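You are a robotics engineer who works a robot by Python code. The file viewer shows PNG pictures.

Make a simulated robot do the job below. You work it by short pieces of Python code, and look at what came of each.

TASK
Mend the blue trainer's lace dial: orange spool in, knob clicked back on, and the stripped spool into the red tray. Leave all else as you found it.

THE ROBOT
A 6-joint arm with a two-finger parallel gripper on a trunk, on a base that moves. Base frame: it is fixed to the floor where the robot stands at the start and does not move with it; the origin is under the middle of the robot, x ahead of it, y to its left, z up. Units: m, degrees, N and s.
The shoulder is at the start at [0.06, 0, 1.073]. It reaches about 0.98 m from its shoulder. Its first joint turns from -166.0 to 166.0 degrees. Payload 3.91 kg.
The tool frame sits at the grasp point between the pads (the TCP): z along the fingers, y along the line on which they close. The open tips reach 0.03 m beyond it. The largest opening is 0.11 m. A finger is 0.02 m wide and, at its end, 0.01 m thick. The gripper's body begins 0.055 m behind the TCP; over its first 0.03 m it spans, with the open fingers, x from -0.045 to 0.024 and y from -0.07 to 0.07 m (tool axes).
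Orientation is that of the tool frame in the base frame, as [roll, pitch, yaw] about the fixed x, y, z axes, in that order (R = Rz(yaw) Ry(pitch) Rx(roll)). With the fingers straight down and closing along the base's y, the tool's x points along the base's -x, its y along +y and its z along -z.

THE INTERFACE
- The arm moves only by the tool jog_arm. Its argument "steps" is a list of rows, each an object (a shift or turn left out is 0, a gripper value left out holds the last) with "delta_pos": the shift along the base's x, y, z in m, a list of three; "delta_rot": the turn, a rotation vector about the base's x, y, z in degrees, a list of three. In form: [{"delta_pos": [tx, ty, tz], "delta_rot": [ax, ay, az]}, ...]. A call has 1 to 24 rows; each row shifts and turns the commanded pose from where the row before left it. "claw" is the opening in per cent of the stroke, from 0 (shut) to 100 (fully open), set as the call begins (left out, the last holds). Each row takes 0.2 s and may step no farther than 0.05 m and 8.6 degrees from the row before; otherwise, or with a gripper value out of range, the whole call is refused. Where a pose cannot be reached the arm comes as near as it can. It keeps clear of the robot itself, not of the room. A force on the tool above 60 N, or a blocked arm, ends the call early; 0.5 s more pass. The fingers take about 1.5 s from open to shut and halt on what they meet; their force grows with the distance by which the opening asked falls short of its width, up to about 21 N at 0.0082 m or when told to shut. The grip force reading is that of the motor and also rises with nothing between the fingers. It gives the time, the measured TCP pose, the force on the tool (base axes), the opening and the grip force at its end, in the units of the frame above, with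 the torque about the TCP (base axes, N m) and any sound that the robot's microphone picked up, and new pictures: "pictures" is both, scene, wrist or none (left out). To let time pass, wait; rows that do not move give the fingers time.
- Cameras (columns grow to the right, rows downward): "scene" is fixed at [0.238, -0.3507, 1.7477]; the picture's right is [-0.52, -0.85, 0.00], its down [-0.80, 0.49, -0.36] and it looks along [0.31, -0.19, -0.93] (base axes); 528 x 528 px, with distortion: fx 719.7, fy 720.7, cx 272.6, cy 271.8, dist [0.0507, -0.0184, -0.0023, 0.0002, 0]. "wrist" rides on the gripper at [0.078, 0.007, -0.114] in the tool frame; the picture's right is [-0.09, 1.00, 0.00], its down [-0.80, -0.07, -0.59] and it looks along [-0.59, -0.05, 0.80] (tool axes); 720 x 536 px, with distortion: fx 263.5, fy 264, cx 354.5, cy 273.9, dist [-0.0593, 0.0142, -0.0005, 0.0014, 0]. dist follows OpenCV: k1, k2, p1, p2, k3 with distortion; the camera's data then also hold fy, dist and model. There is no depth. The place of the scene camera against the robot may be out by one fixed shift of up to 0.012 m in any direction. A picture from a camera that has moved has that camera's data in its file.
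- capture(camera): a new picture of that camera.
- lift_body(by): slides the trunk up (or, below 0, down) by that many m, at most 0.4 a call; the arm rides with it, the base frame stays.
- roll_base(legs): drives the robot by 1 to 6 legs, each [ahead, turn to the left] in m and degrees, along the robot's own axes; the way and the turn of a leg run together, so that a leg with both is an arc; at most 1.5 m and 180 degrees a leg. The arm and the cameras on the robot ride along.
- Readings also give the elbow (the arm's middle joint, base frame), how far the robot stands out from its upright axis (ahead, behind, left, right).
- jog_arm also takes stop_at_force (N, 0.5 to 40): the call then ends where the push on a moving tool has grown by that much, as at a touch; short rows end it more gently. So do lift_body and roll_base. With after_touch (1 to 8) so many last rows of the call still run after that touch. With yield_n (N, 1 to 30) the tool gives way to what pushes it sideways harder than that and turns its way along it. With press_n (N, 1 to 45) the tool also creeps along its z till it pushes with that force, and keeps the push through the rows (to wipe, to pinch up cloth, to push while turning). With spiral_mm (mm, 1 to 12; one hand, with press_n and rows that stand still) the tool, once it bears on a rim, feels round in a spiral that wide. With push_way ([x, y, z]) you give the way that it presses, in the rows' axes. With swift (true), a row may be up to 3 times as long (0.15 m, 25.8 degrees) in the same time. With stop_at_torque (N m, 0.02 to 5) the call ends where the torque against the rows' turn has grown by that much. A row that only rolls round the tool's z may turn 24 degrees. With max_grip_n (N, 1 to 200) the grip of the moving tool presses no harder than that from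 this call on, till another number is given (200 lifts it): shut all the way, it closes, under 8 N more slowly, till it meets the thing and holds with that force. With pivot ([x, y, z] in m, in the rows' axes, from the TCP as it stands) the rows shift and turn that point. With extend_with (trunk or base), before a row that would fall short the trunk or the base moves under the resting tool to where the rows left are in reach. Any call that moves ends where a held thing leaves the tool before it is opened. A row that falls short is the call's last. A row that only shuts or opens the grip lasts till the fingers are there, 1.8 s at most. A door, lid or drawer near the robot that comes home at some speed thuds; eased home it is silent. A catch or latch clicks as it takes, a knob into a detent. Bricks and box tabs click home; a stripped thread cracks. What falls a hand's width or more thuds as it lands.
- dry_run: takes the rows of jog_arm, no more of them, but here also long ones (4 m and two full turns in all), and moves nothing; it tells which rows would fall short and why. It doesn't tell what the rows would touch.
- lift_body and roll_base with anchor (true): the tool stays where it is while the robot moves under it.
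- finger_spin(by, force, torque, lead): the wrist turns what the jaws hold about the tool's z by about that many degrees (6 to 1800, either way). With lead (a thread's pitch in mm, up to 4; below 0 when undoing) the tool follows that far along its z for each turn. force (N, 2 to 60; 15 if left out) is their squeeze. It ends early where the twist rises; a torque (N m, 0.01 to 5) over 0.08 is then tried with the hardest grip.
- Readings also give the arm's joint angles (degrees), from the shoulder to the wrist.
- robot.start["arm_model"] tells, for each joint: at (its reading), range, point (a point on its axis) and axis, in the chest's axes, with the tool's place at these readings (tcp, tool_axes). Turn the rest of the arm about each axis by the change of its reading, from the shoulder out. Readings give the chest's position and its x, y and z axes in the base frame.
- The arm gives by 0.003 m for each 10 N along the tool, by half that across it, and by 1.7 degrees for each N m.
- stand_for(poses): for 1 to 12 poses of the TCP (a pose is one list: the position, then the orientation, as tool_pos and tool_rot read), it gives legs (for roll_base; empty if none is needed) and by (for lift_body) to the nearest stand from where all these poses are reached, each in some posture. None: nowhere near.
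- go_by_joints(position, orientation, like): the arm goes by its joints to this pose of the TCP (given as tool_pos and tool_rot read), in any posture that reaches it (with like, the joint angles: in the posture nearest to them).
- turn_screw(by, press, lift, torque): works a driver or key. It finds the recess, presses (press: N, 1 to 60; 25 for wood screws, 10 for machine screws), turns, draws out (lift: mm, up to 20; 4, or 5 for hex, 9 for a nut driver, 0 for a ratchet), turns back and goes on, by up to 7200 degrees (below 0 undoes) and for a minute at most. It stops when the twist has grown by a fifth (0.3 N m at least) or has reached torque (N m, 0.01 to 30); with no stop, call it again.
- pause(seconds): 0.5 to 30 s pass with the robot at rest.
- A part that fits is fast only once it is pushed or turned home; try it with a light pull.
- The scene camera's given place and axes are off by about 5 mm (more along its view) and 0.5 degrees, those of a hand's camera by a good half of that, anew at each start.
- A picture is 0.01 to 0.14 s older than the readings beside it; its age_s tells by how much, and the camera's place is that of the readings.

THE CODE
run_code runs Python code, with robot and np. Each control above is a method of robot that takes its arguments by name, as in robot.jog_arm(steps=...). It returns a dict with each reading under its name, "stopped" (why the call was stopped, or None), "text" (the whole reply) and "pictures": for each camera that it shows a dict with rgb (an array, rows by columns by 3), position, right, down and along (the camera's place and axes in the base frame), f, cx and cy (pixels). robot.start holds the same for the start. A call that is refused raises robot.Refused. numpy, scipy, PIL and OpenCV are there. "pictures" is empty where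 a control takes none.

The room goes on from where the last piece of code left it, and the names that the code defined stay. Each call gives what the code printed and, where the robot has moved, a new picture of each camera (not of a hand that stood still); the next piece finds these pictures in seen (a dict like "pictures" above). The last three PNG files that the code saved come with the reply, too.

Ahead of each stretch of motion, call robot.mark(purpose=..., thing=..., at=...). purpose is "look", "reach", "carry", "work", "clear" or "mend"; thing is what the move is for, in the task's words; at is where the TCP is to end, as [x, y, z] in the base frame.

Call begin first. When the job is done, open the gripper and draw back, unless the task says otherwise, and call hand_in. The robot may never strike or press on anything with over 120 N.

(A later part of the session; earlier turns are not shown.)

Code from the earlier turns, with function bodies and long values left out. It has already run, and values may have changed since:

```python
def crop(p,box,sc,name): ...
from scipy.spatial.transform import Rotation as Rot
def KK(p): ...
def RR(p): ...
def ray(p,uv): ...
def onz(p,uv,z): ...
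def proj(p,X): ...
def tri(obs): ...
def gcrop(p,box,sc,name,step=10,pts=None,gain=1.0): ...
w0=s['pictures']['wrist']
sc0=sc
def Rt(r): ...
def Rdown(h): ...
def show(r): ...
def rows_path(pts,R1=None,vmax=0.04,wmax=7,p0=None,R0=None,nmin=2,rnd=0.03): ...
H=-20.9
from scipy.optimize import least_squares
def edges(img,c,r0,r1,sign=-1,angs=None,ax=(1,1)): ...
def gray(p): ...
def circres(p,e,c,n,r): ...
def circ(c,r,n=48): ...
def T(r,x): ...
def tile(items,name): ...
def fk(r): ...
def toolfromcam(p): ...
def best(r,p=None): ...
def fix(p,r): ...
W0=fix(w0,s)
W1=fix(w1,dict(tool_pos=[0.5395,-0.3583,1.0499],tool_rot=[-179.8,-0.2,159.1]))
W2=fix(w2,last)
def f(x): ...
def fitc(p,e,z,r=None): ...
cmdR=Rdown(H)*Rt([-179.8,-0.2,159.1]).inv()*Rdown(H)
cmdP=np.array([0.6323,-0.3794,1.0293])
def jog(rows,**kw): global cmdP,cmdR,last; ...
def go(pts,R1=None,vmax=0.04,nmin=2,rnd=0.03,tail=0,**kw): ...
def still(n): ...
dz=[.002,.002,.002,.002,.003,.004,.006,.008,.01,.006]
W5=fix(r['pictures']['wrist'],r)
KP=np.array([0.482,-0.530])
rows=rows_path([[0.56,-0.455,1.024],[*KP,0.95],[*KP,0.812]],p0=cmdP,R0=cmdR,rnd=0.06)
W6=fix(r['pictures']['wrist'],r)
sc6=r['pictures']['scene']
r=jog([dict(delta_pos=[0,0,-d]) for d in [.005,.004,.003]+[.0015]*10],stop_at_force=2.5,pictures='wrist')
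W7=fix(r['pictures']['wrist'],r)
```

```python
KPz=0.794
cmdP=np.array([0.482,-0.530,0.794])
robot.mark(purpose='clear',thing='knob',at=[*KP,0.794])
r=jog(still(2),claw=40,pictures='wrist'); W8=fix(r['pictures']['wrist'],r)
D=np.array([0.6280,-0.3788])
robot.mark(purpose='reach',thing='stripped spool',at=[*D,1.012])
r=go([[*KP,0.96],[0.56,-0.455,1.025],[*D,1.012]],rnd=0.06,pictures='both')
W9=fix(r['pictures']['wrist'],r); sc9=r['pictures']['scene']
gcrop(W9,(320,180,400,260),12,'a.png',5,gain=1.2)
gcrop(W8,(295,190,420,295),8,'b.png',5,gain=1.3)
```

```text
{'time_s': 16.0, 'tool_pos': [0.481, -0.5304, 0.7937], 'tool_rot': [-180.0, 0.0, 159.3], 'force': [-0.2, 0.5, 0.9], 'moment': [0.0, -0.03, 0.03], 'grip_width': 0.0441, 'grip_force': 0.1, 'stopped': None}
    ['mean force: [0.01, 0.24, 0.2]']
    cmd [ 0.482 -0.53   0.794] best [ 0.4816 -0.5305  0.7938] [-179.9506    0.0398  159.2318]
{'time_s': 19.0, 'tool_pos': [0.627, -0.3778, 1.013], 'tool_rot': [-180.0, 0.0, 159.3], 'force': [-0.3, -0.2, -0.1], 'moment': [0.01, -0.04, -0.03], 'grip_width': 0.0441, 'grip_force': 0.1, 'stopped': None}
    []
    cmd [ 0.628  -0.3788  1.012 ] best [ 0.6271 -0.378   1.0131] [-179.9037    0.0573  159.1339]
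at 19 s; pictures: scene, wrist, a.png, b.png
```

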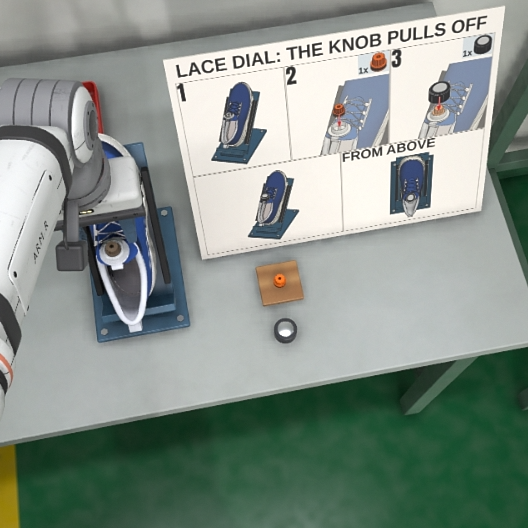

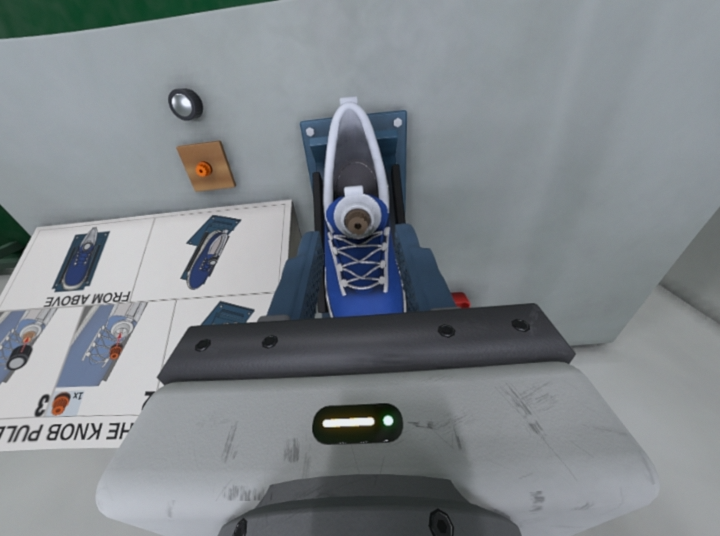

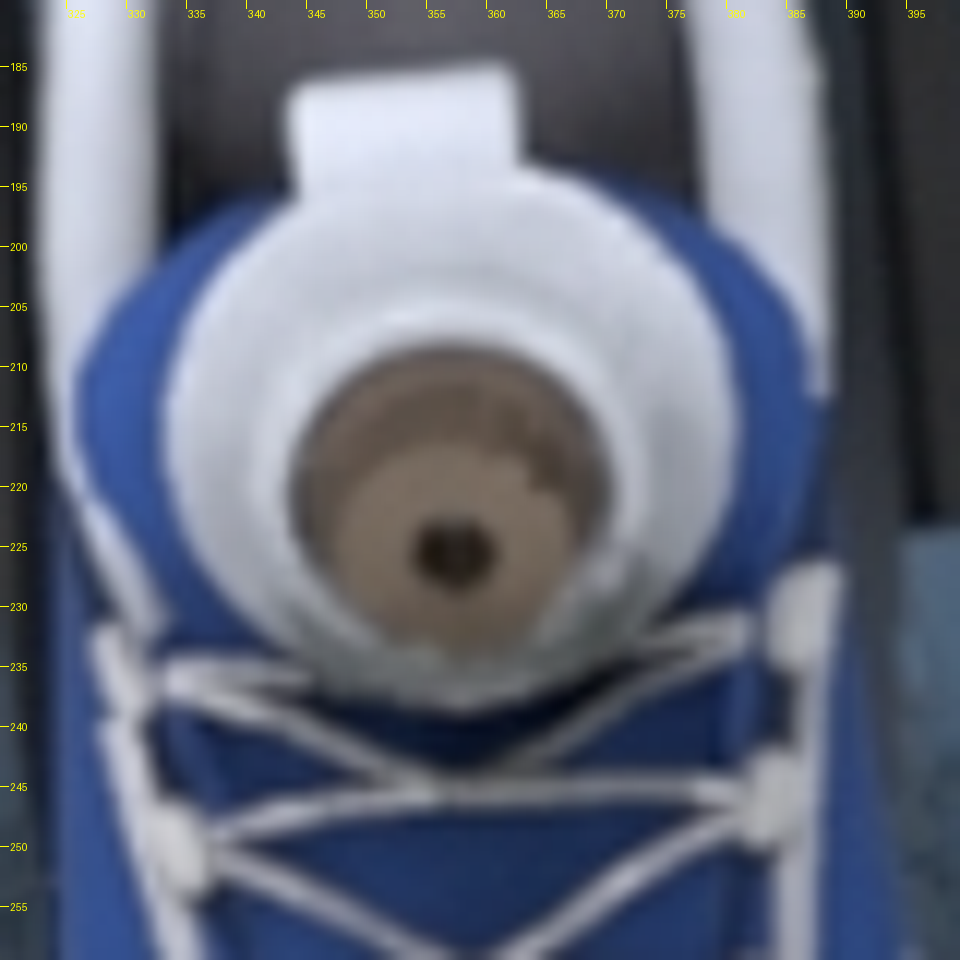

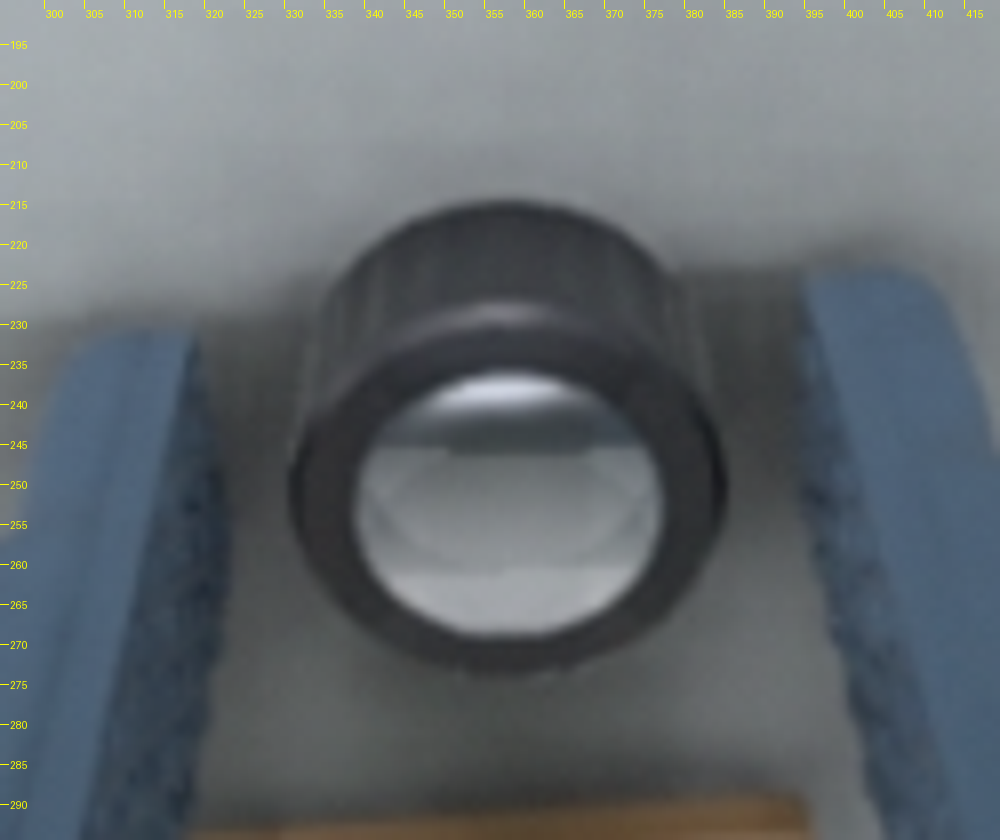

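```python
for z in (0.958,0.96,0.962): print(z,onz(W9,(357.3,225.6),z))
e9=edges(gray(W9),(357,221),11,16,sign=1,angs=np.arange(140,375,6))
for z in (0.947,0.949,0.951,0.953): print(z,fitc(W9,e9,z))
ef=edges(gray(W9),(357,215.5),21,27,angs=np.r_[np.arange(135,232,5),np.arange(290,400,5)])
for z in (0.94,0.942,0.944,0.946): print(z,fitc(W9,ef,z))
print('orange',tri([(W1,(242.7,221)),(W2,(201.8,162.4))]))
# scene camera correction by known points
P3=np.array([[0.6278,-0.3787,0.963],[0.5727,-0.4149,0.769],[0.61,-0.3159,0.769],[0.4815,-0.5304,0.778],[0.547,-0.560,0.781]])
P2=np.array([(110.3,244.8),(179.5,317.6),(104,331.3),(285.3,328.7),(279.2,277.8)])
def mk(x):
    q=dict(sc0);A=Rot.from_rotvec(x[3:]).apply(RR(sc0));q.update(position=sc0['position']+x[:3],right=A[0],down=A[1],along=A[2]);return q
oc=least_squares(lambda x:np.r_[(proj(mk(x),P3)-P2).ravel()/.7,x[:3]/.008,x[3:]/.009],np.zeros(6));print(oc.x,oc.fun)
SC=mk(oc.x)
gcrop(sc0,(0,70,160,190),8,'a.png',10)
for n,uv,z in [('FRtop',(95,82),.79),('NLtop',(0,160),.79),('NLbot',(4,169),.761),('FRbot',(95,92),.763),('NRtop',(105,147),.79),('C',(48,130),.763)]: print(n,onz(SC,uv,z))
print('toe',tri([(SC,(143,167)),(W2,(318,297))]),[onz(SC,(95,133),z) for z in (.98,1.0,1.02,1.04)])
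```

```text
0.958 [ 0.6283 -0.3788  0.958 ]
0.96 [ 0.6274 -0.3784  0.96  ]
0.962 [ 0.6265 -0.378   0.962 ]
0.947 (array([ 0.6297, -0.3795,  0.0101]), np.float64(0.05525963711997763))
0.949 (array([ 0.6289, -0.3791,  0.01  ]), np.float64(0.05464305324801393))
0.951 (array([ 0.628 , -0.3788,  0.0099]), np.float64(0.05402647239567506))
0.953 (array([ 0.6272, -0.3784,  0.0098]), np.float64(0.053409894483426514))
0.94 (array([ 0.6293, -0.3793,  0.0181]), np.float64(0.10252118176530237))
0.942 (array([ 0.6285, -0.3789,  0.0179]), np.float64(0.10141317191403242))
0.944 (array([ 0.6276, -0.3785,  0.0177]), np.float64(0.10030536424059429))
0.946 (array([ 0.6268, -0.3782,  0.0175]), np.float64(0.09919775793036992))
orange (array([ 0.5467, -0.5619,  0.7836]), [0.00020586924295009084, 0.0002058692429501938])
[ 0.0115 -0.0119 -0.0155 -0.0025  0.0048 -0.0019] [ 0.1425 -0.8553  1.0905  0.2862  0.5493  0.3674 -0.4627 -1.0709 -1.3014
  1.3311  1.4383 -1.4886 -1.9411 -0.2822  0.5356 -0.2118]
FRtop [ 0.9682 -0.4867  0.79  ]
NLtop [ 0.9174 -0.3057  0.79  ]
NLbot [ 0.9207 -0.3027  0.761 ]
FRbot [ 0.972  -0.4818  0.763 ]
NRtop [ 0.8578 -0.4475  0.79  ]
C [ 0.9472 -0.3886  0.763 ]
toe (array([ 0.7147, -0.4631,  0.9294]), [0.0024349222696850473, 0.002434922269685002]) [array([ 0.7584, -0.4289,  0.98  ]), array([ 0.7449, -0.4271,  1.    ]), array([ 0.7314, -0.4254,  1.02  ]), array([ 0.7178, -0.4236,  1.04  ])]
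at 19 s; pictures: a.png
```

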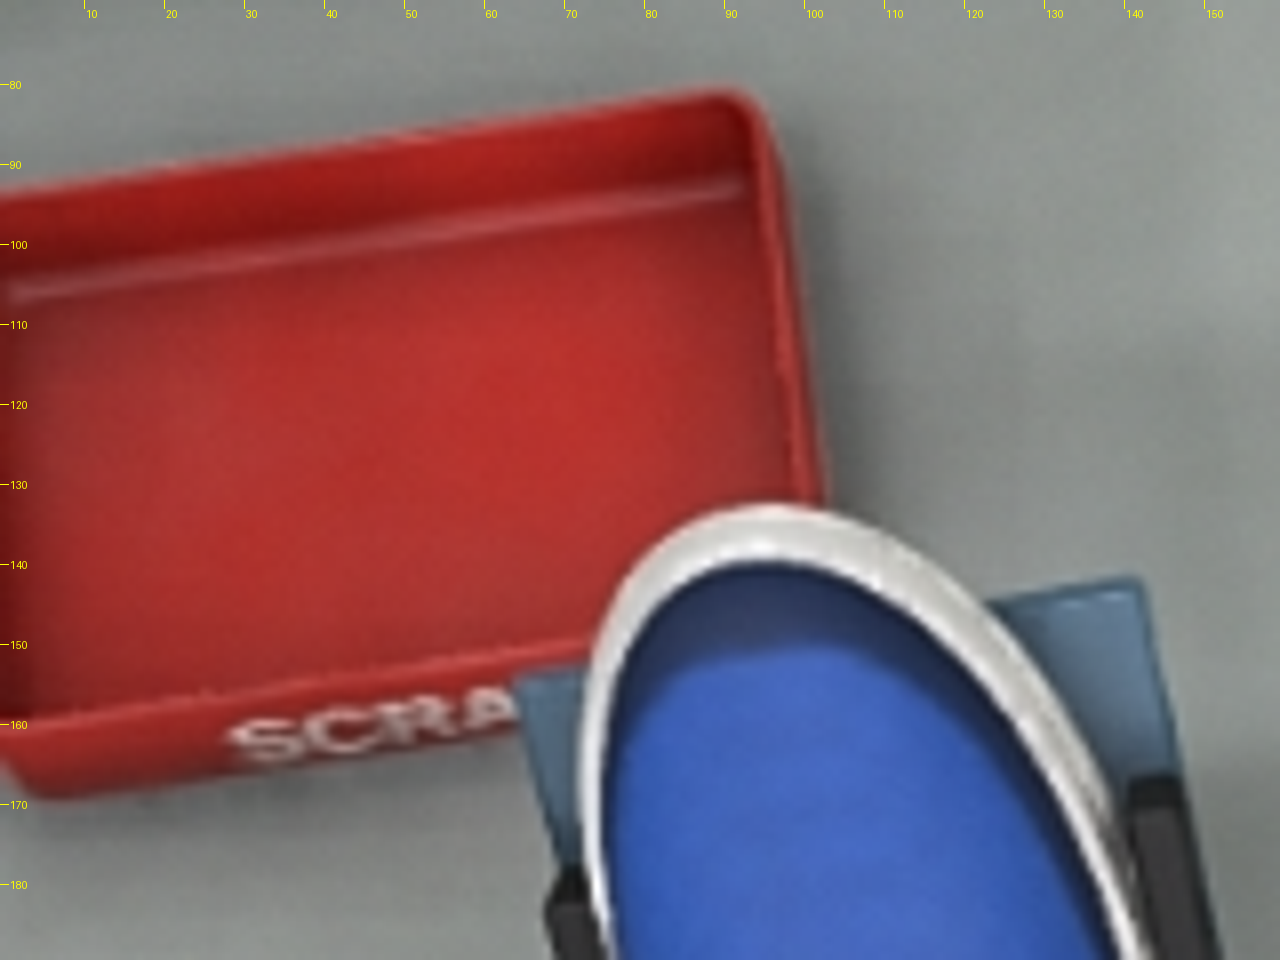

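```python
robot.mark(purpose='reach',thing='stripped spool',at=[*D,0.9828])
r=go([[*D,0.9828]],vmax=0.008,claw=22,stop_at_force=3,pictures='wrist')
W10=fix(r['pictures']['wrist'],r)
gcrop(W10,(315,200,400,285),12,'a.png',5,gain=1.2,pts=proj(W10,[[*D,0.959]]))
```

```text
{'time_s': 20.8, 'tool_pos': [0.6267, -0.3801, 0.9821], 'tool_rot': [-180.0, -0.1, 159.3], 'force': [0.1, 0.4, 0.1], 'moment': [-0.03, -0.01, -0.03], 'grip_width': 0.0244, 'grip_force': 0.1, 'stopped': None}
    []
    cmd [ 0.628  -0.3788  0.9828] best [ 0.6274 -0.3795  0.982 ] [-179.9134   -0.0238  159.2061]
at 21 s; pictures: scene, wrist, a.png
```

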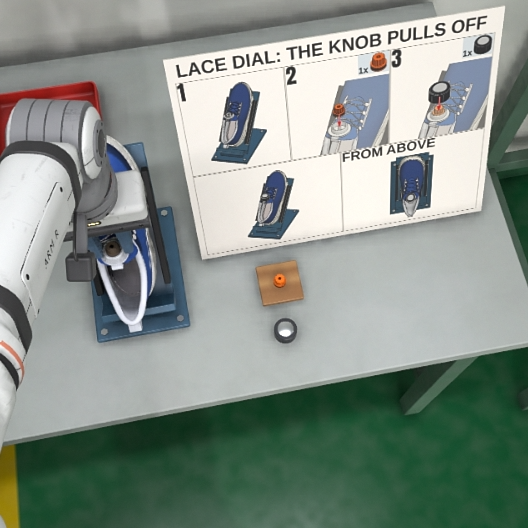

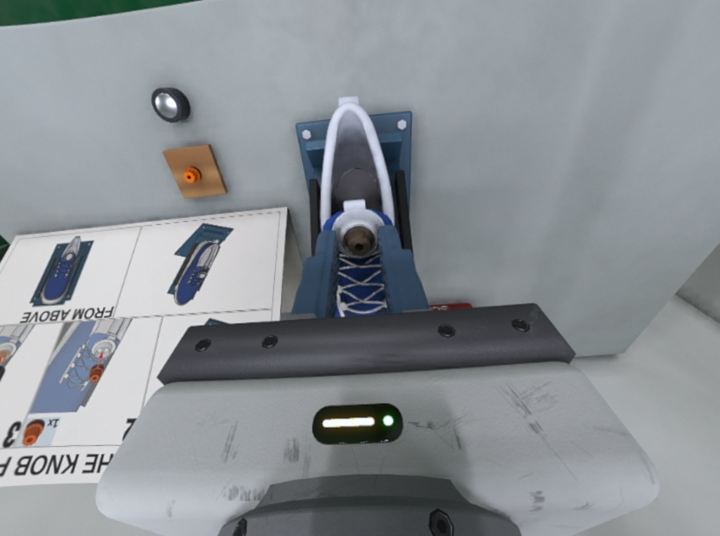

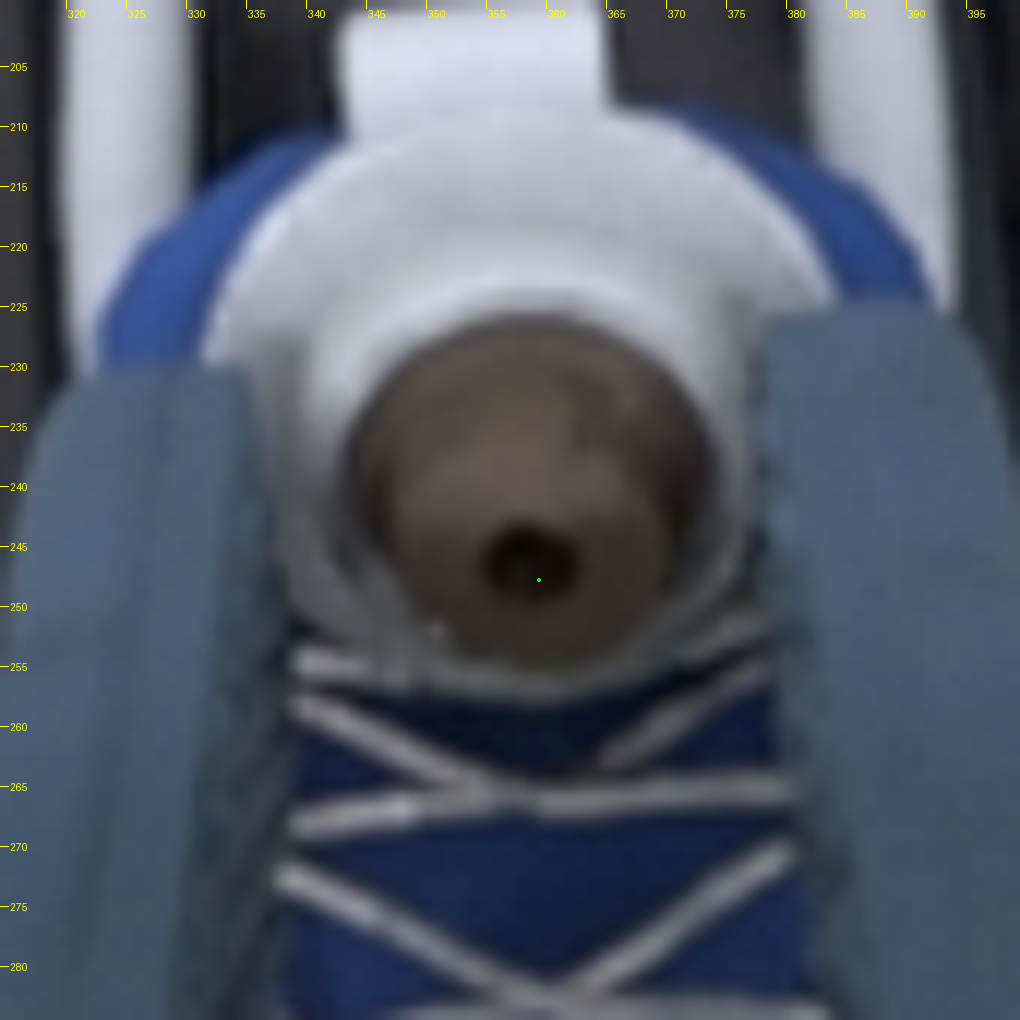

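```python
r=jog(still(3),claw=0,pictures='wrist'); W11=fix(r['pictures']['wrist'],r)
gcrop(W11,(315,200,400,285),12,'a.png',5,gain=1.4)
if r['grip_width']>0.008:
    robot.mark(purpose='work',thing='stripped spool',at=[*D,1.03])
    r=jog([dict(delta_pos=[0,0,d]) for d in [.002,.003,.004,.006,.01,.014,.0082]],pictures='both')
    W12=fix(r['pictures']['wrist'],r); sc12=r['pictures']['scene']
    gcrop(W12,(315,175,400,275),10,'b.png',5,gain=1.2)
    gcrop(sc12,(80,210,150,280),14,'c.png',5)
```

```text
{'time_s': 21.8, 'tool_pos': [0.627, -0.3796, 0.9819], 'tool_rot': [-180.0, -0.1, 159.3], 'force': [0.9, 1.4, -0.5], 'moment': [0.03, 0.01, 0.01], 'grip_width': 0.0231, 'grip_force': 21.0, 'stopped': None}
    ['mean force: [0.22, 0.83, 0.42]']
    cmd [ 0.628  -0.3788  0.9828] best [ 0.6278 -0.3792  0.9822] [-179.9024   -0.0207  159.2106]
{'time_s': 23.5, 'tool_pos': [0.6292, -0.3797, 1.0307], 'tool_rot': [-179.9, 0.0, 159.3], 'force': [0.3, 0.0, -0.1], 'moment': [0.02, 0.02, -0.01], 'grip_width': 0.0125, 'grip_force': 20.5, 'stopped': None}
    []
    cmd [ 0.628  -0.3788  1.03  ] best [ 0.6293 -0.3798  1.0306] [-179.841     0.0343  159.171 ]
at 24 s; pictures: scene, wrist, a.png, b.png, c.png
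```

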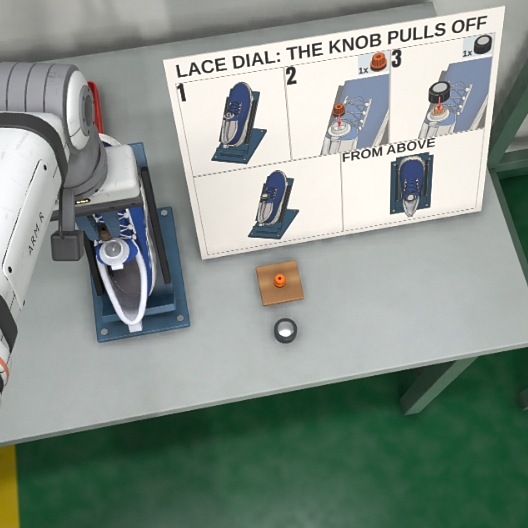

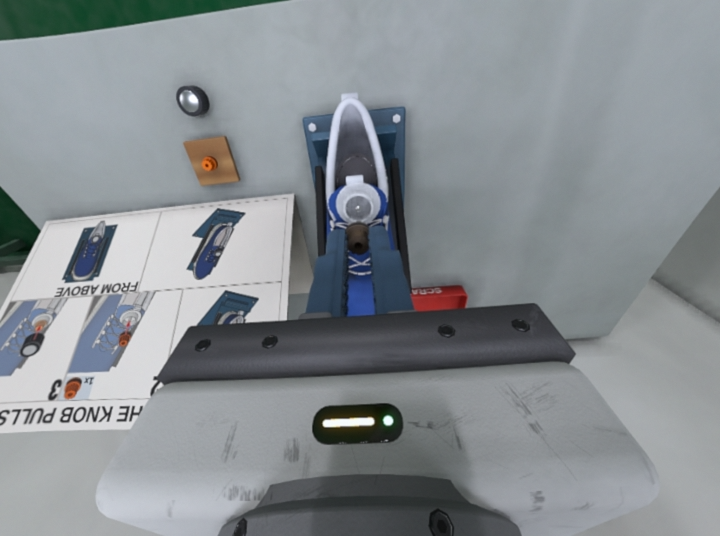

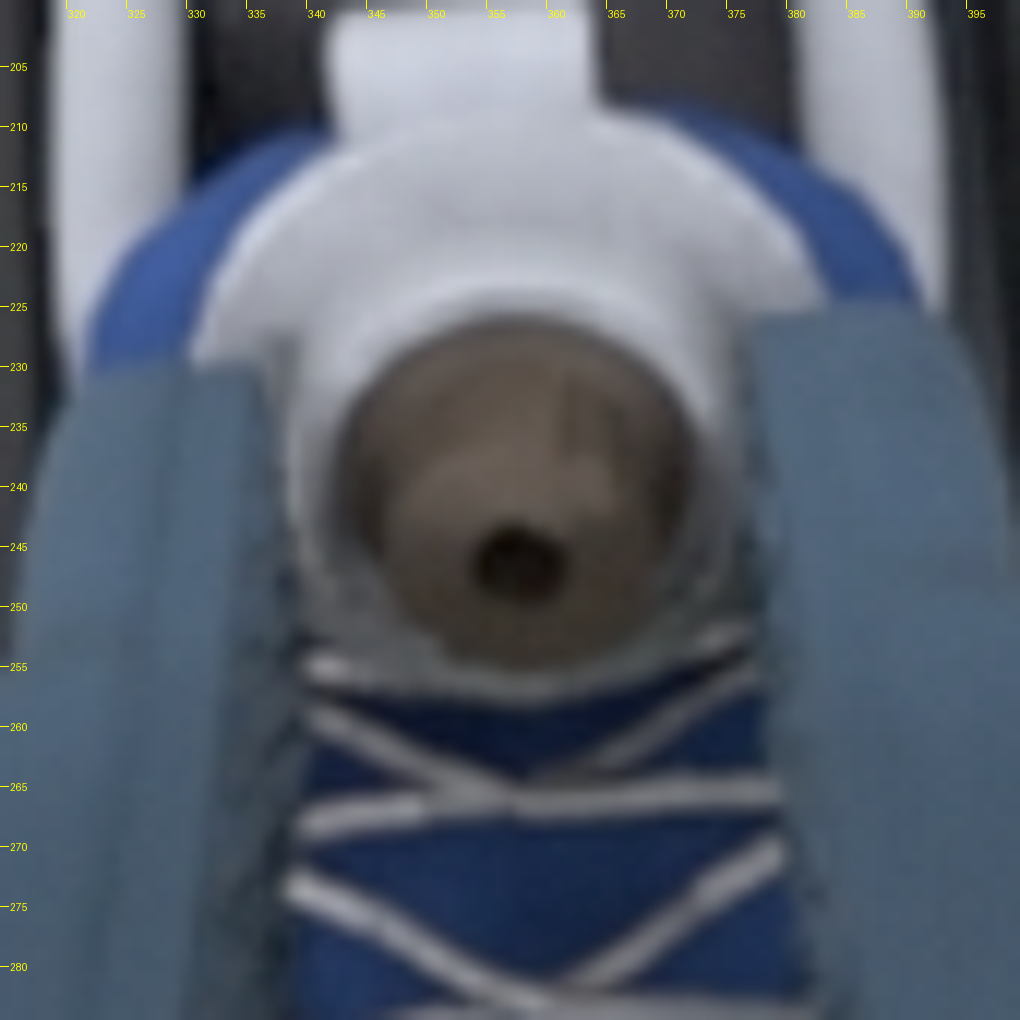

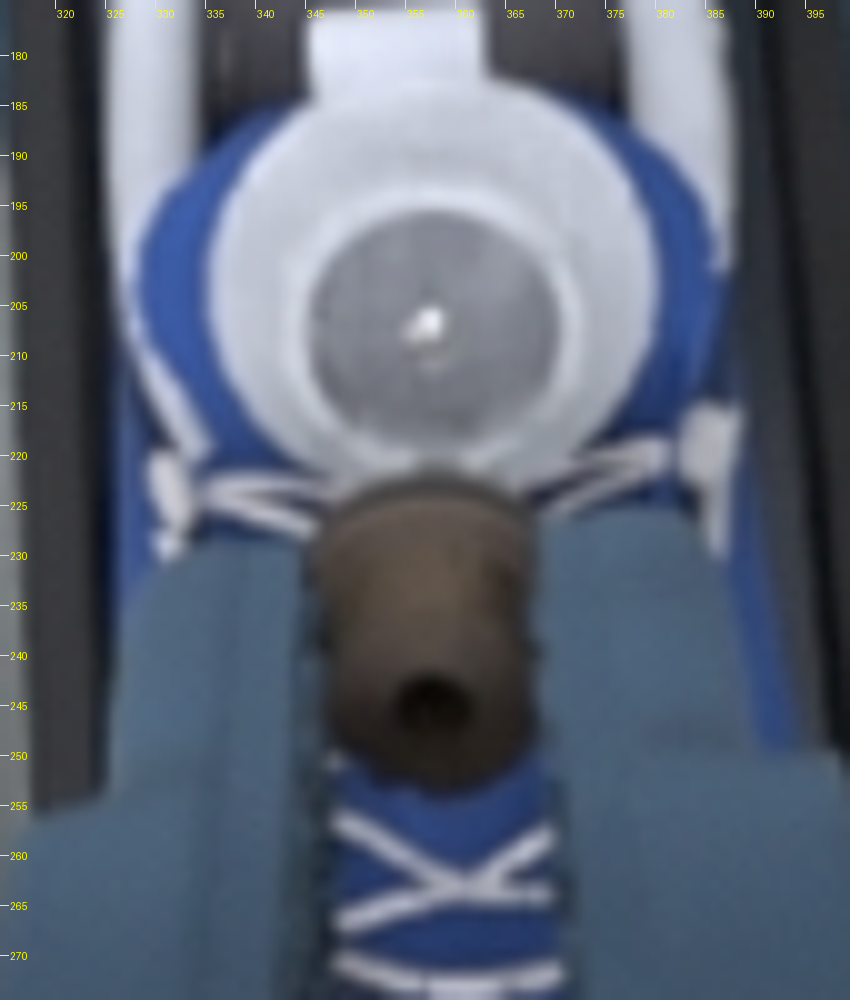

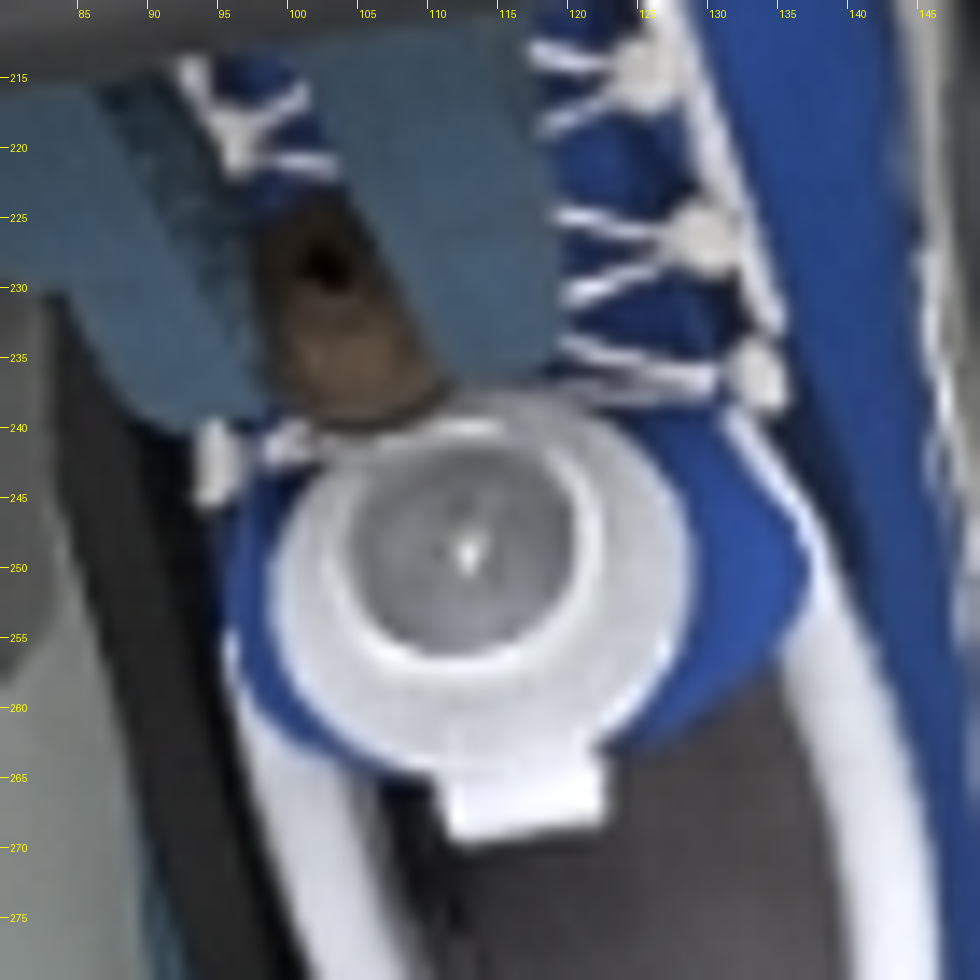

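```python
TR=np.array([0.935,-0.36])
rot=[180,0,180+H]
poses=[[*TR,0.80,*rot],[*TR,0.95,*rot],[*D,0.979,*rot],[*D,1.03,*rot],[0.547,-0.561,0.80,*rot],[*KP,0.794,*rot]]
print(robot.stand_for(poses=poses)['text'])
print(robot.dry_run(steps=[dict(delta_pos=(np.array([*TR,0.95])-cmdP).tolist()),dict(delta_pos=[0,0,-.15])])['text'])
print('table corner left',onz(W0,(591,331),0.761),'right',onz(W0,(135,234.5),0.761))
print('legs',onz(W0,(263,164),0.0),onz(W0,(462,281),0.0),onz(W0,(456,294),0.3))
print('base',[onz(W0,uv,0.2) for uv in [(410,125),(440,133),(520,123),(400,10)]])
gcrop(W12,(400,275,480,320),14,'a.png',5,gain=1.3)
gcrop(w0,(380,0,720,350),3,'b.png',20,gain=1.5)
e12=edges(gray(W12),(358,207.5),10.5,14.5,sign=1); print([fitc(W12,e12,z) for z in (0.951,0.953)])
```

```text
legs: [[0.0, -26.6], [0.3354, 0.0], [0.0, 26.6]]
by: 0.0
would fall short: row 1, 2 (row 1: the arm is stretched; short by 0.218 m and 0.0 degrees; no clear posture reaches the last pose from here; it does with the base 0.3 m ahead and 0.0 to the left; with extend_with the robot looks for a place from which the rows are in reach)
table corner left [0.6549 0.1795 0.761 ] right [ 0.2842 -0.8349  0.761 ]
legs [ 0.3448 -0.8153  0.    ] [1.0844 0.1542 0.    ] [0.9104 0.0029 0.3   ]
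base [array([ 0.2235, -0.2122,  0.2   ]), array([ 0.2563, -0.1083,  0.2   ]), array([0.2436, 0.1633, 0.2   ]), array([-0.071 , -0.2478,  0.2   ])]
[(array([ 0.628 , -0.3788,  0.0098]), np.float64(0.21947806882428753)), (array([ 0.6273, -0.3785,  0.0097]), np.float64(0.21718106552337582))]
at 24 s; pictures: scene, wrist, a.png, b.png
```

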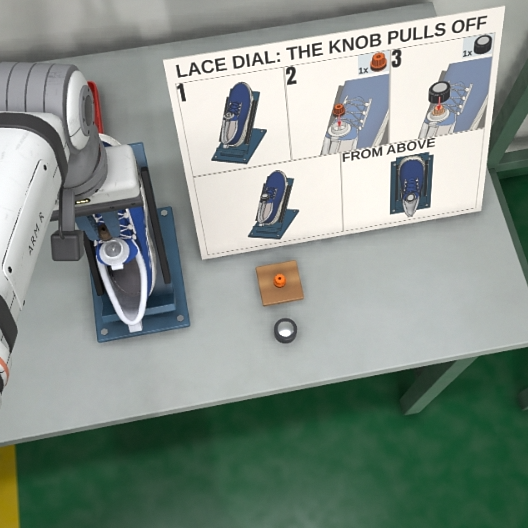

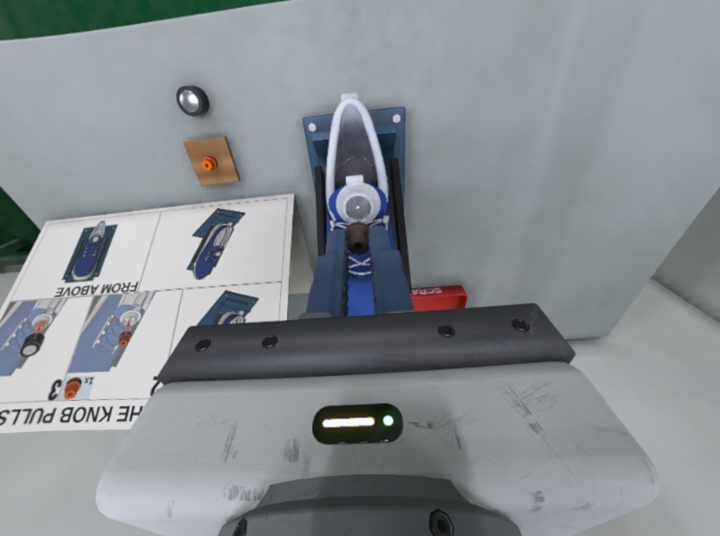

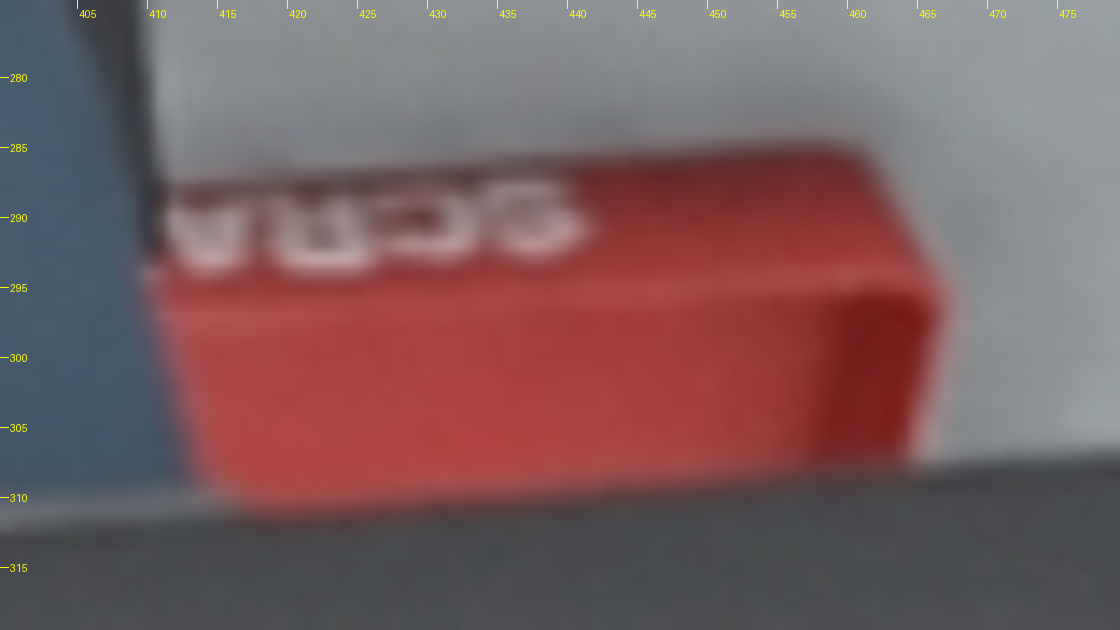

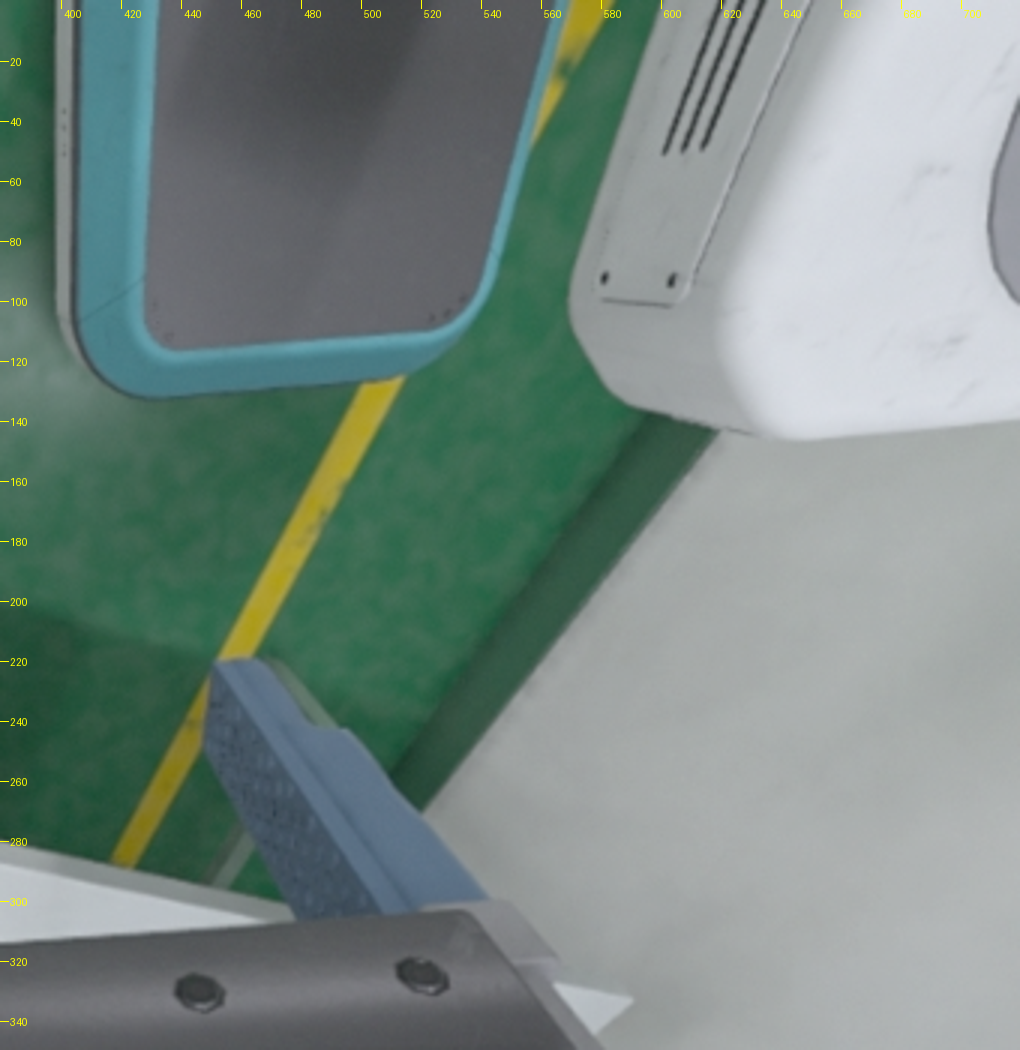

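```python
for uv in [(570,100),(592,133),(640,146),(719,140)]:
    o_,d_=ray(W0,uv); print(uv,[o_+d_*(y-o_[1])/d_[1] for y in (-0.17,-0.12,-0.08,0)])
print('leg foot',onz(W0,(472,220),0.0))
print('tray NL',onz(W12,(461,285),0.761),onz(W12,(412,287.5),0.761),[onz(W12,(467,295),z) for z in (0.785,0.795)])
u=np.array([np.cos(np.radians(H)),np.sin(np.radians(H)),0]);v=np.array([-u[1],u[0],0])
print('edge u',onz(W0,(339,279),.761)@u,onz(W1,(400,89),.761)@u)
```

```text
(570, 100) [array([ 0.1205, -0.17  ,  0.8895]), array([ 0.1272, -0.12  ,  0.8181]), array([ 0.1326, -0.08  ,  0.761 ]), array([0.1434, 0.    , 0.6467])]
(592, 133) [array([ 0.1446, -0.17  ,  0.9341]), array([ 0.1569, -0.12  ,  0.8729]), array([ 0.1667, -0.08  ,  0.824 ]), array([0.1863, 0.    , 0.726 ])]
(640, 146) [array([ 0.1462, -0.17  ,  0.9862]), array([ 0.1589, -0.12  ,  0.9368]), array([ 0.169 , -0.08  ,  0.8974]), array([ 0.1892, -0.    ,  0.8185])]
(719, 140) [array([ 0.1353, -0.17  ,  1.0316]), array([ 0.1455, -0.12  ,  0.9927]), array([ 0.1536, -0.08  ,  0.9615]), array([0.1698, 0.    , 0.8993])]
leg foot [0.697  0.1455 0.    ]
tray NL [ 0.9209 -0.3017  0.761 ] [ 0.8862 -0.3871  0.761 ] [array([ 0.9263, -0.2995,  0.785 ]), array([ 0.9159, -0.3008,  0.795 ])]
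edge u 0.5596545901054264 0.5604935002694297
at 24 s; pictures: none, as the robot has not moved
```

```python
TR=np.array([0.938,-0.364])
robot.mark(purpose='carry',thing='stripped spool',at=[*TR,0.803])
r=go([[0.632,-0.375,1.07],[0.655,-0.362,1.085]],vmax=0.03)
r=robot.roll_base(legs=[[0.28,0]]); last=r; print(r['text'])
print({k:v for k,v in r['pictures']['scene'].items() if k!='rgb'})
```

```text
{'time_s': 24.7, 'tool_pos': [0.6548, -0.3607, 1.0837], 'tool_rot': [-179.9, -0.1, 159.2], 'force': [-0.7, -0.1, -0.2], 'moment': [0.0, 0.01, 0.01], 'grip_width': 0.0125, 'grip_force': 20.9, 'stopped': None}
    []
    cmd [ 0.655 -0.362  1.085] best [ 0.6548 -0.3612  1.0839] [-179.8502   -0.0385  159.1757]
time_s: 27.3
tool_pos: [0.9381, -0.3628, 1.0857]
tool_rot: [-180.0, 0.0, 159.2]
force: [-0.1, -0.6, 0.4]
moment: [0.01, -0.03, 0.03]
grip_width: 0.0125
grip_force: 20.7
joint angles: [31.4, 48.3, 0.0, 50.8, -0.1, 80.8, -10.5]
elbow: [0.6234, -0.169, 1.3104]
trunk travel left (down, up): [-0.498, 0.112]
robot x, y, heading: [0.288, -0.0004, -0.2]
stands out: [0.706, 0.26, 0.263, 0.423]
chest position: [0.2843, 0.0004, 1.0723]
chest axes: [[1.0, -0.0006, 0.0007], [0.0006, 1.0, 0.0], [-0.0007, 0.0, 1.0]]
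{'position': array([ 0.238 , -0.3507,  1.7477]), 'right': array([-0.5218, -0.8531,  0.    ]), 'down': array([-0.795 ,  0.4862, -0.3628]), 'along': array([ 0.3095, -0.1893, -0.9319]), 'f': 719.7, 'cx': 272.6, 'cy': 271.8, 'fy': 720.7, 'dist': array([ 0.0507, -0.0184, -0.0023,  0.0002,  0.    ]), 'model': 'radial', 'age_s': 0.041}
at 27 s; pictures: scene, wrist
```

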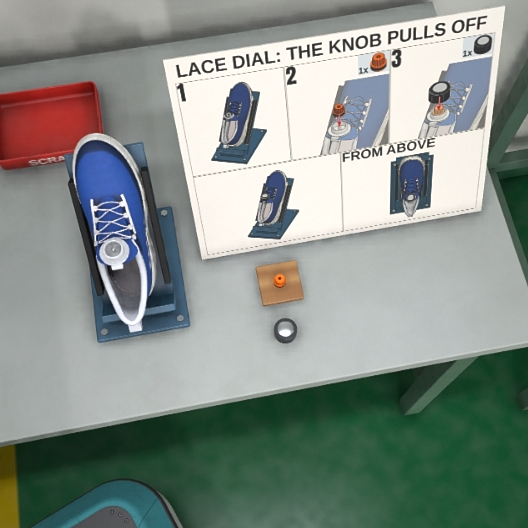

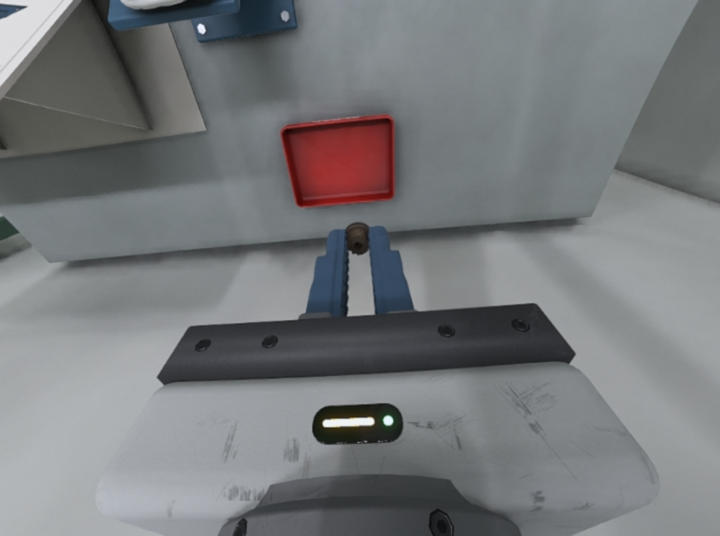

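```python
W13=fix(seen['wrist'],last); cmdP=W13['P'].copy(); print(cmdP)
for uv in [(281,126),(395,114),(396,199),(297,208)]: X=onz(W13,uv,0.79); print(X,X@u,X@v)
print('target',np.r_[TR,0]@u,np.r_[TR,0]@v)
X,e=tri([(W13,(240,10)),(SC,(64,154))]);print(X,e,X@u,X@v)
X,e=tri([(W13,(110,22)),(SC,(142,141.5))]);print(X,e,X@u,X@v)
X,e=tri([(W13,(148,9)),(SC,(95,133))]);print(X,e,X@u,X@v)
print(robot.dry_run(steps=[dict(delta_pos=[0,0,-.14]),dict(delta_pos=[0,0,-.15])])['text'])
```

```text
[ 0.9381 -0.3628  1.0852]
[ 0.8631 -0.4427  0.79  ] 0.9642790536163142 -0.10565068139134132
[ 0.9189 -0.2957  0.79  ] 0.9639137481474851 0.0515237216413548
[ 1.0315 -0.337   0.79  ] 1.083825635270018 0.0530857686212632
[ 0.975  -0.4882  0.79  ] 1.0849842348471666 -0.1083147249996336
target 1.0061364286654693 -0.005430185291046379
[ 0.7841 -0.3862  0.9313] [0.00011498772819425411, 0.00011498772819425408] 0.8702940918614641 -0.08109194276285844
[ 0.7463 -0.4778  0.9364] [4.878073935277619e-06, 4.878073935041728e-06] 0.8676135492031917 -0.18017444378350803
[ 0.7673 -0.4309  0.9677] [0.0009953365124848305, 0.000995336512484968] 0.8705043117465557 -0.12886245414946476
every row is in reach
at 27 s; pictures: scene, wrist
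```

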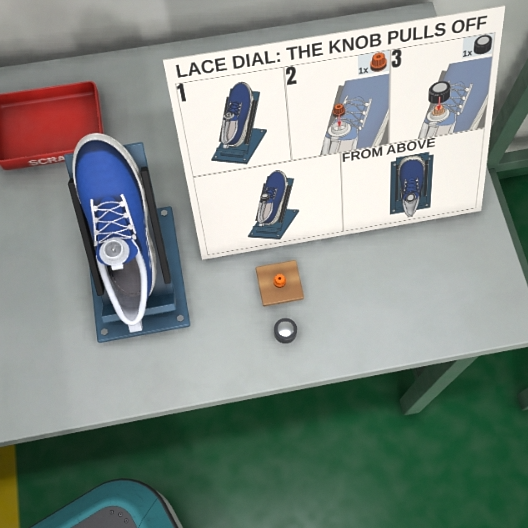

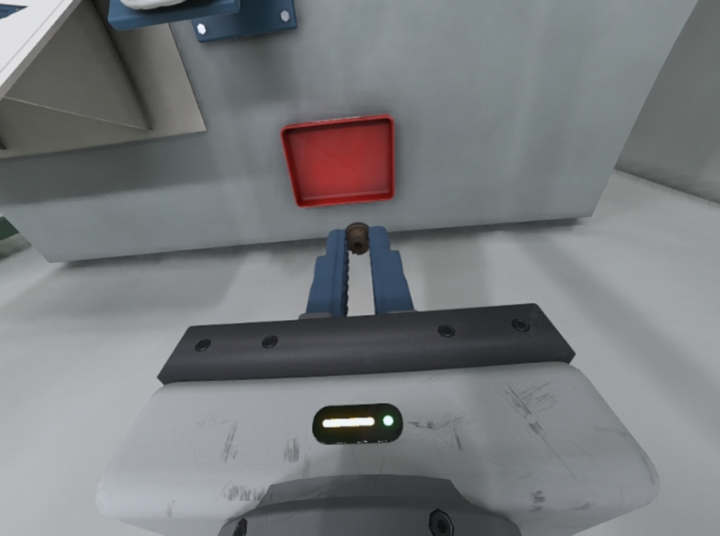

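```python
r=go([[0.939,-0.364,0.817]])
r=jog([dict(delta_pos=[0,0,-d]) for d in [.004,.003]+[.0015]*10],stop_at_force=2,pictures='wrist')
W14=fix(r['pictures']['wrist'],r)
gcrop(W14,(315,200,400,285),10,'a.png',5,gain=1.4)
```

```text
{'time_s': 29.5, 'tool_pos': [0.9407, -0.3637, 0.8158], 'tool_rot': [-180.0, 0.0, 159.2], 'force': [0.9, 0.4, -0.7], 'moment': [0.01, 0.02, 0.02], 'grip_width': 0.0125, 'grip_force': 21.3, 'stopped': None}
    []
    cmd [ 0.939 -0.364  0.817] best [ 0.9404 -0.3636  0.8163] [-179.9237    0.023   159.1527]
{'time_s': 31.8, 'tool_pos': [0.9409, -0.3641, 0.8026], 'tool_rot': [-179.9, 0.0, 159.2], 'force': [-0.3, -0.2, 0.4], 'moment': [-0.03, -0.02, -0.02], 'grip_width': 0.0125, 'grip_force': 21.0, 'stopped': "stopped in row 9: the force on the tool changed by as much as was asked; the commanded pose now lies on the row's line, as far along as the tool got"}
    ["stopped in row 9: the force on the tool changed by as much as was asked; the commanded pose now lies on the row's line, as far along as the tool got"]
    cmd [ 0.939 -0.364  0.795] best [ 0.9407 -0.364   0.8024] [-179.8996    0.0372  159.1291]
at 32 s; pictures: scene, wrist, a.png
```

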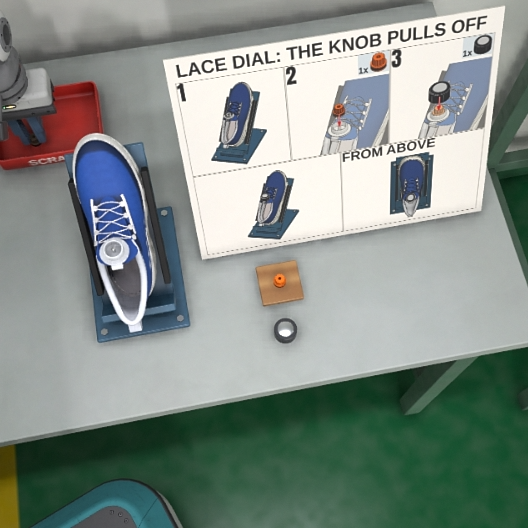

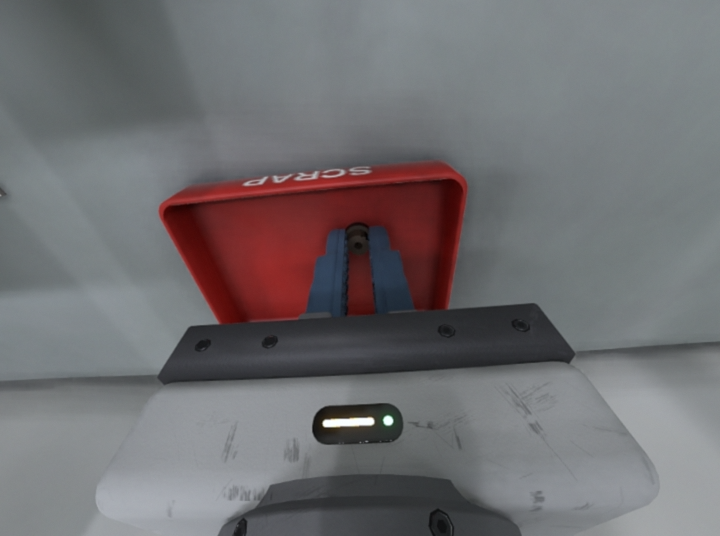

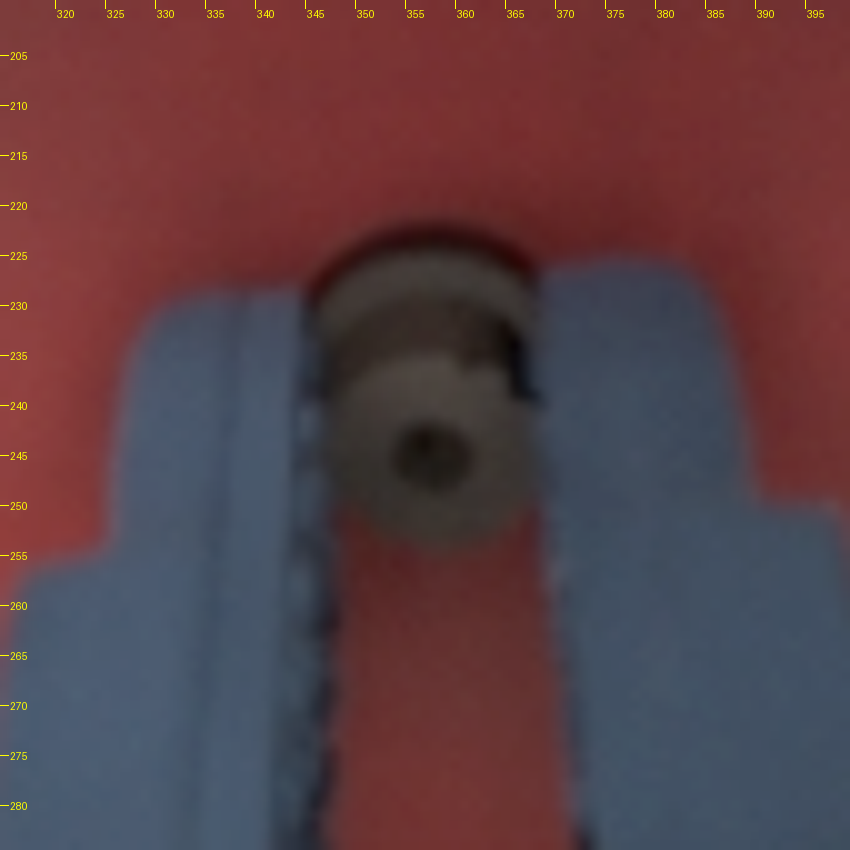

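```python
cmdP=np.array([0.9398,-0.364,0.8027])
OS=np.array([0.547,-0.5612])
rows=rows_path([[0.9398,-0.364,1.06],[0.57,-0.549,1.06],[*OS,0.95],[*OS,0.838]],Rdown(H),p0=cmdP,R0=cmdR,rnd=0.08,vmax=0.044)
print(len(rows),max(np.linalg.norm(x['delta_pos']) for x in rows),robot.dry_run(steps=rows)['text'])
robot.mark(purpose='clear',thing='stripped spool',at=cmdP.tolist())
r=jog(still(2),claw=25)
robot.mark(purpose='reach',thing='orange spool',at=[*OS,0.838])
r=jog(rows,pictures='both'); W15=fix(r['pictures']['wrist'],r)
gcrop(W15,(320,185,400,265),12,'a.png',5,gain=1.2)
```

```text
22 0.042628535696471195 every row is in reach
{'time_s': 32.8, 'tool_pos': [0.9411, -0.3641, 0.8022], 'tool_rot': [-179.9, -0.1, 159.2], 'force': [0.3, 0.3, 0.2], 'moment': [-0.01, 0.03, -0.01], 'grip_width': 0.0278, 'grip_force': 0.1, 'stopped': None}
    ['mean force: [-0.18, -0.41, 0.28]']
    cmd [ 0.9398 -0.364   0.8027] best [ 0.9409 -0.364   0.8024] [-179.8655   -0.0358  159.1948]
{'time_s': 37.6, 'tool_pos': [0.5456, -0.5604, 0.8349], 'tool_rot': [-180.0, -0.1, 159.2], 'force': [-0.5, -0.3, -0.7], 'moment': [-0.01, -0.01, 0.0], 'grip_width': 0.0278, 'grip_force': 0.1, 'stopped': None}
    []
    cmd [ 0.547  -0.5612  0.838 ] best [ 0.5459 -0.5597  0.8351] [-179.9384   -0.0257  159.1276]
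at 38 s; pictures: scene, wrist, a.png
```

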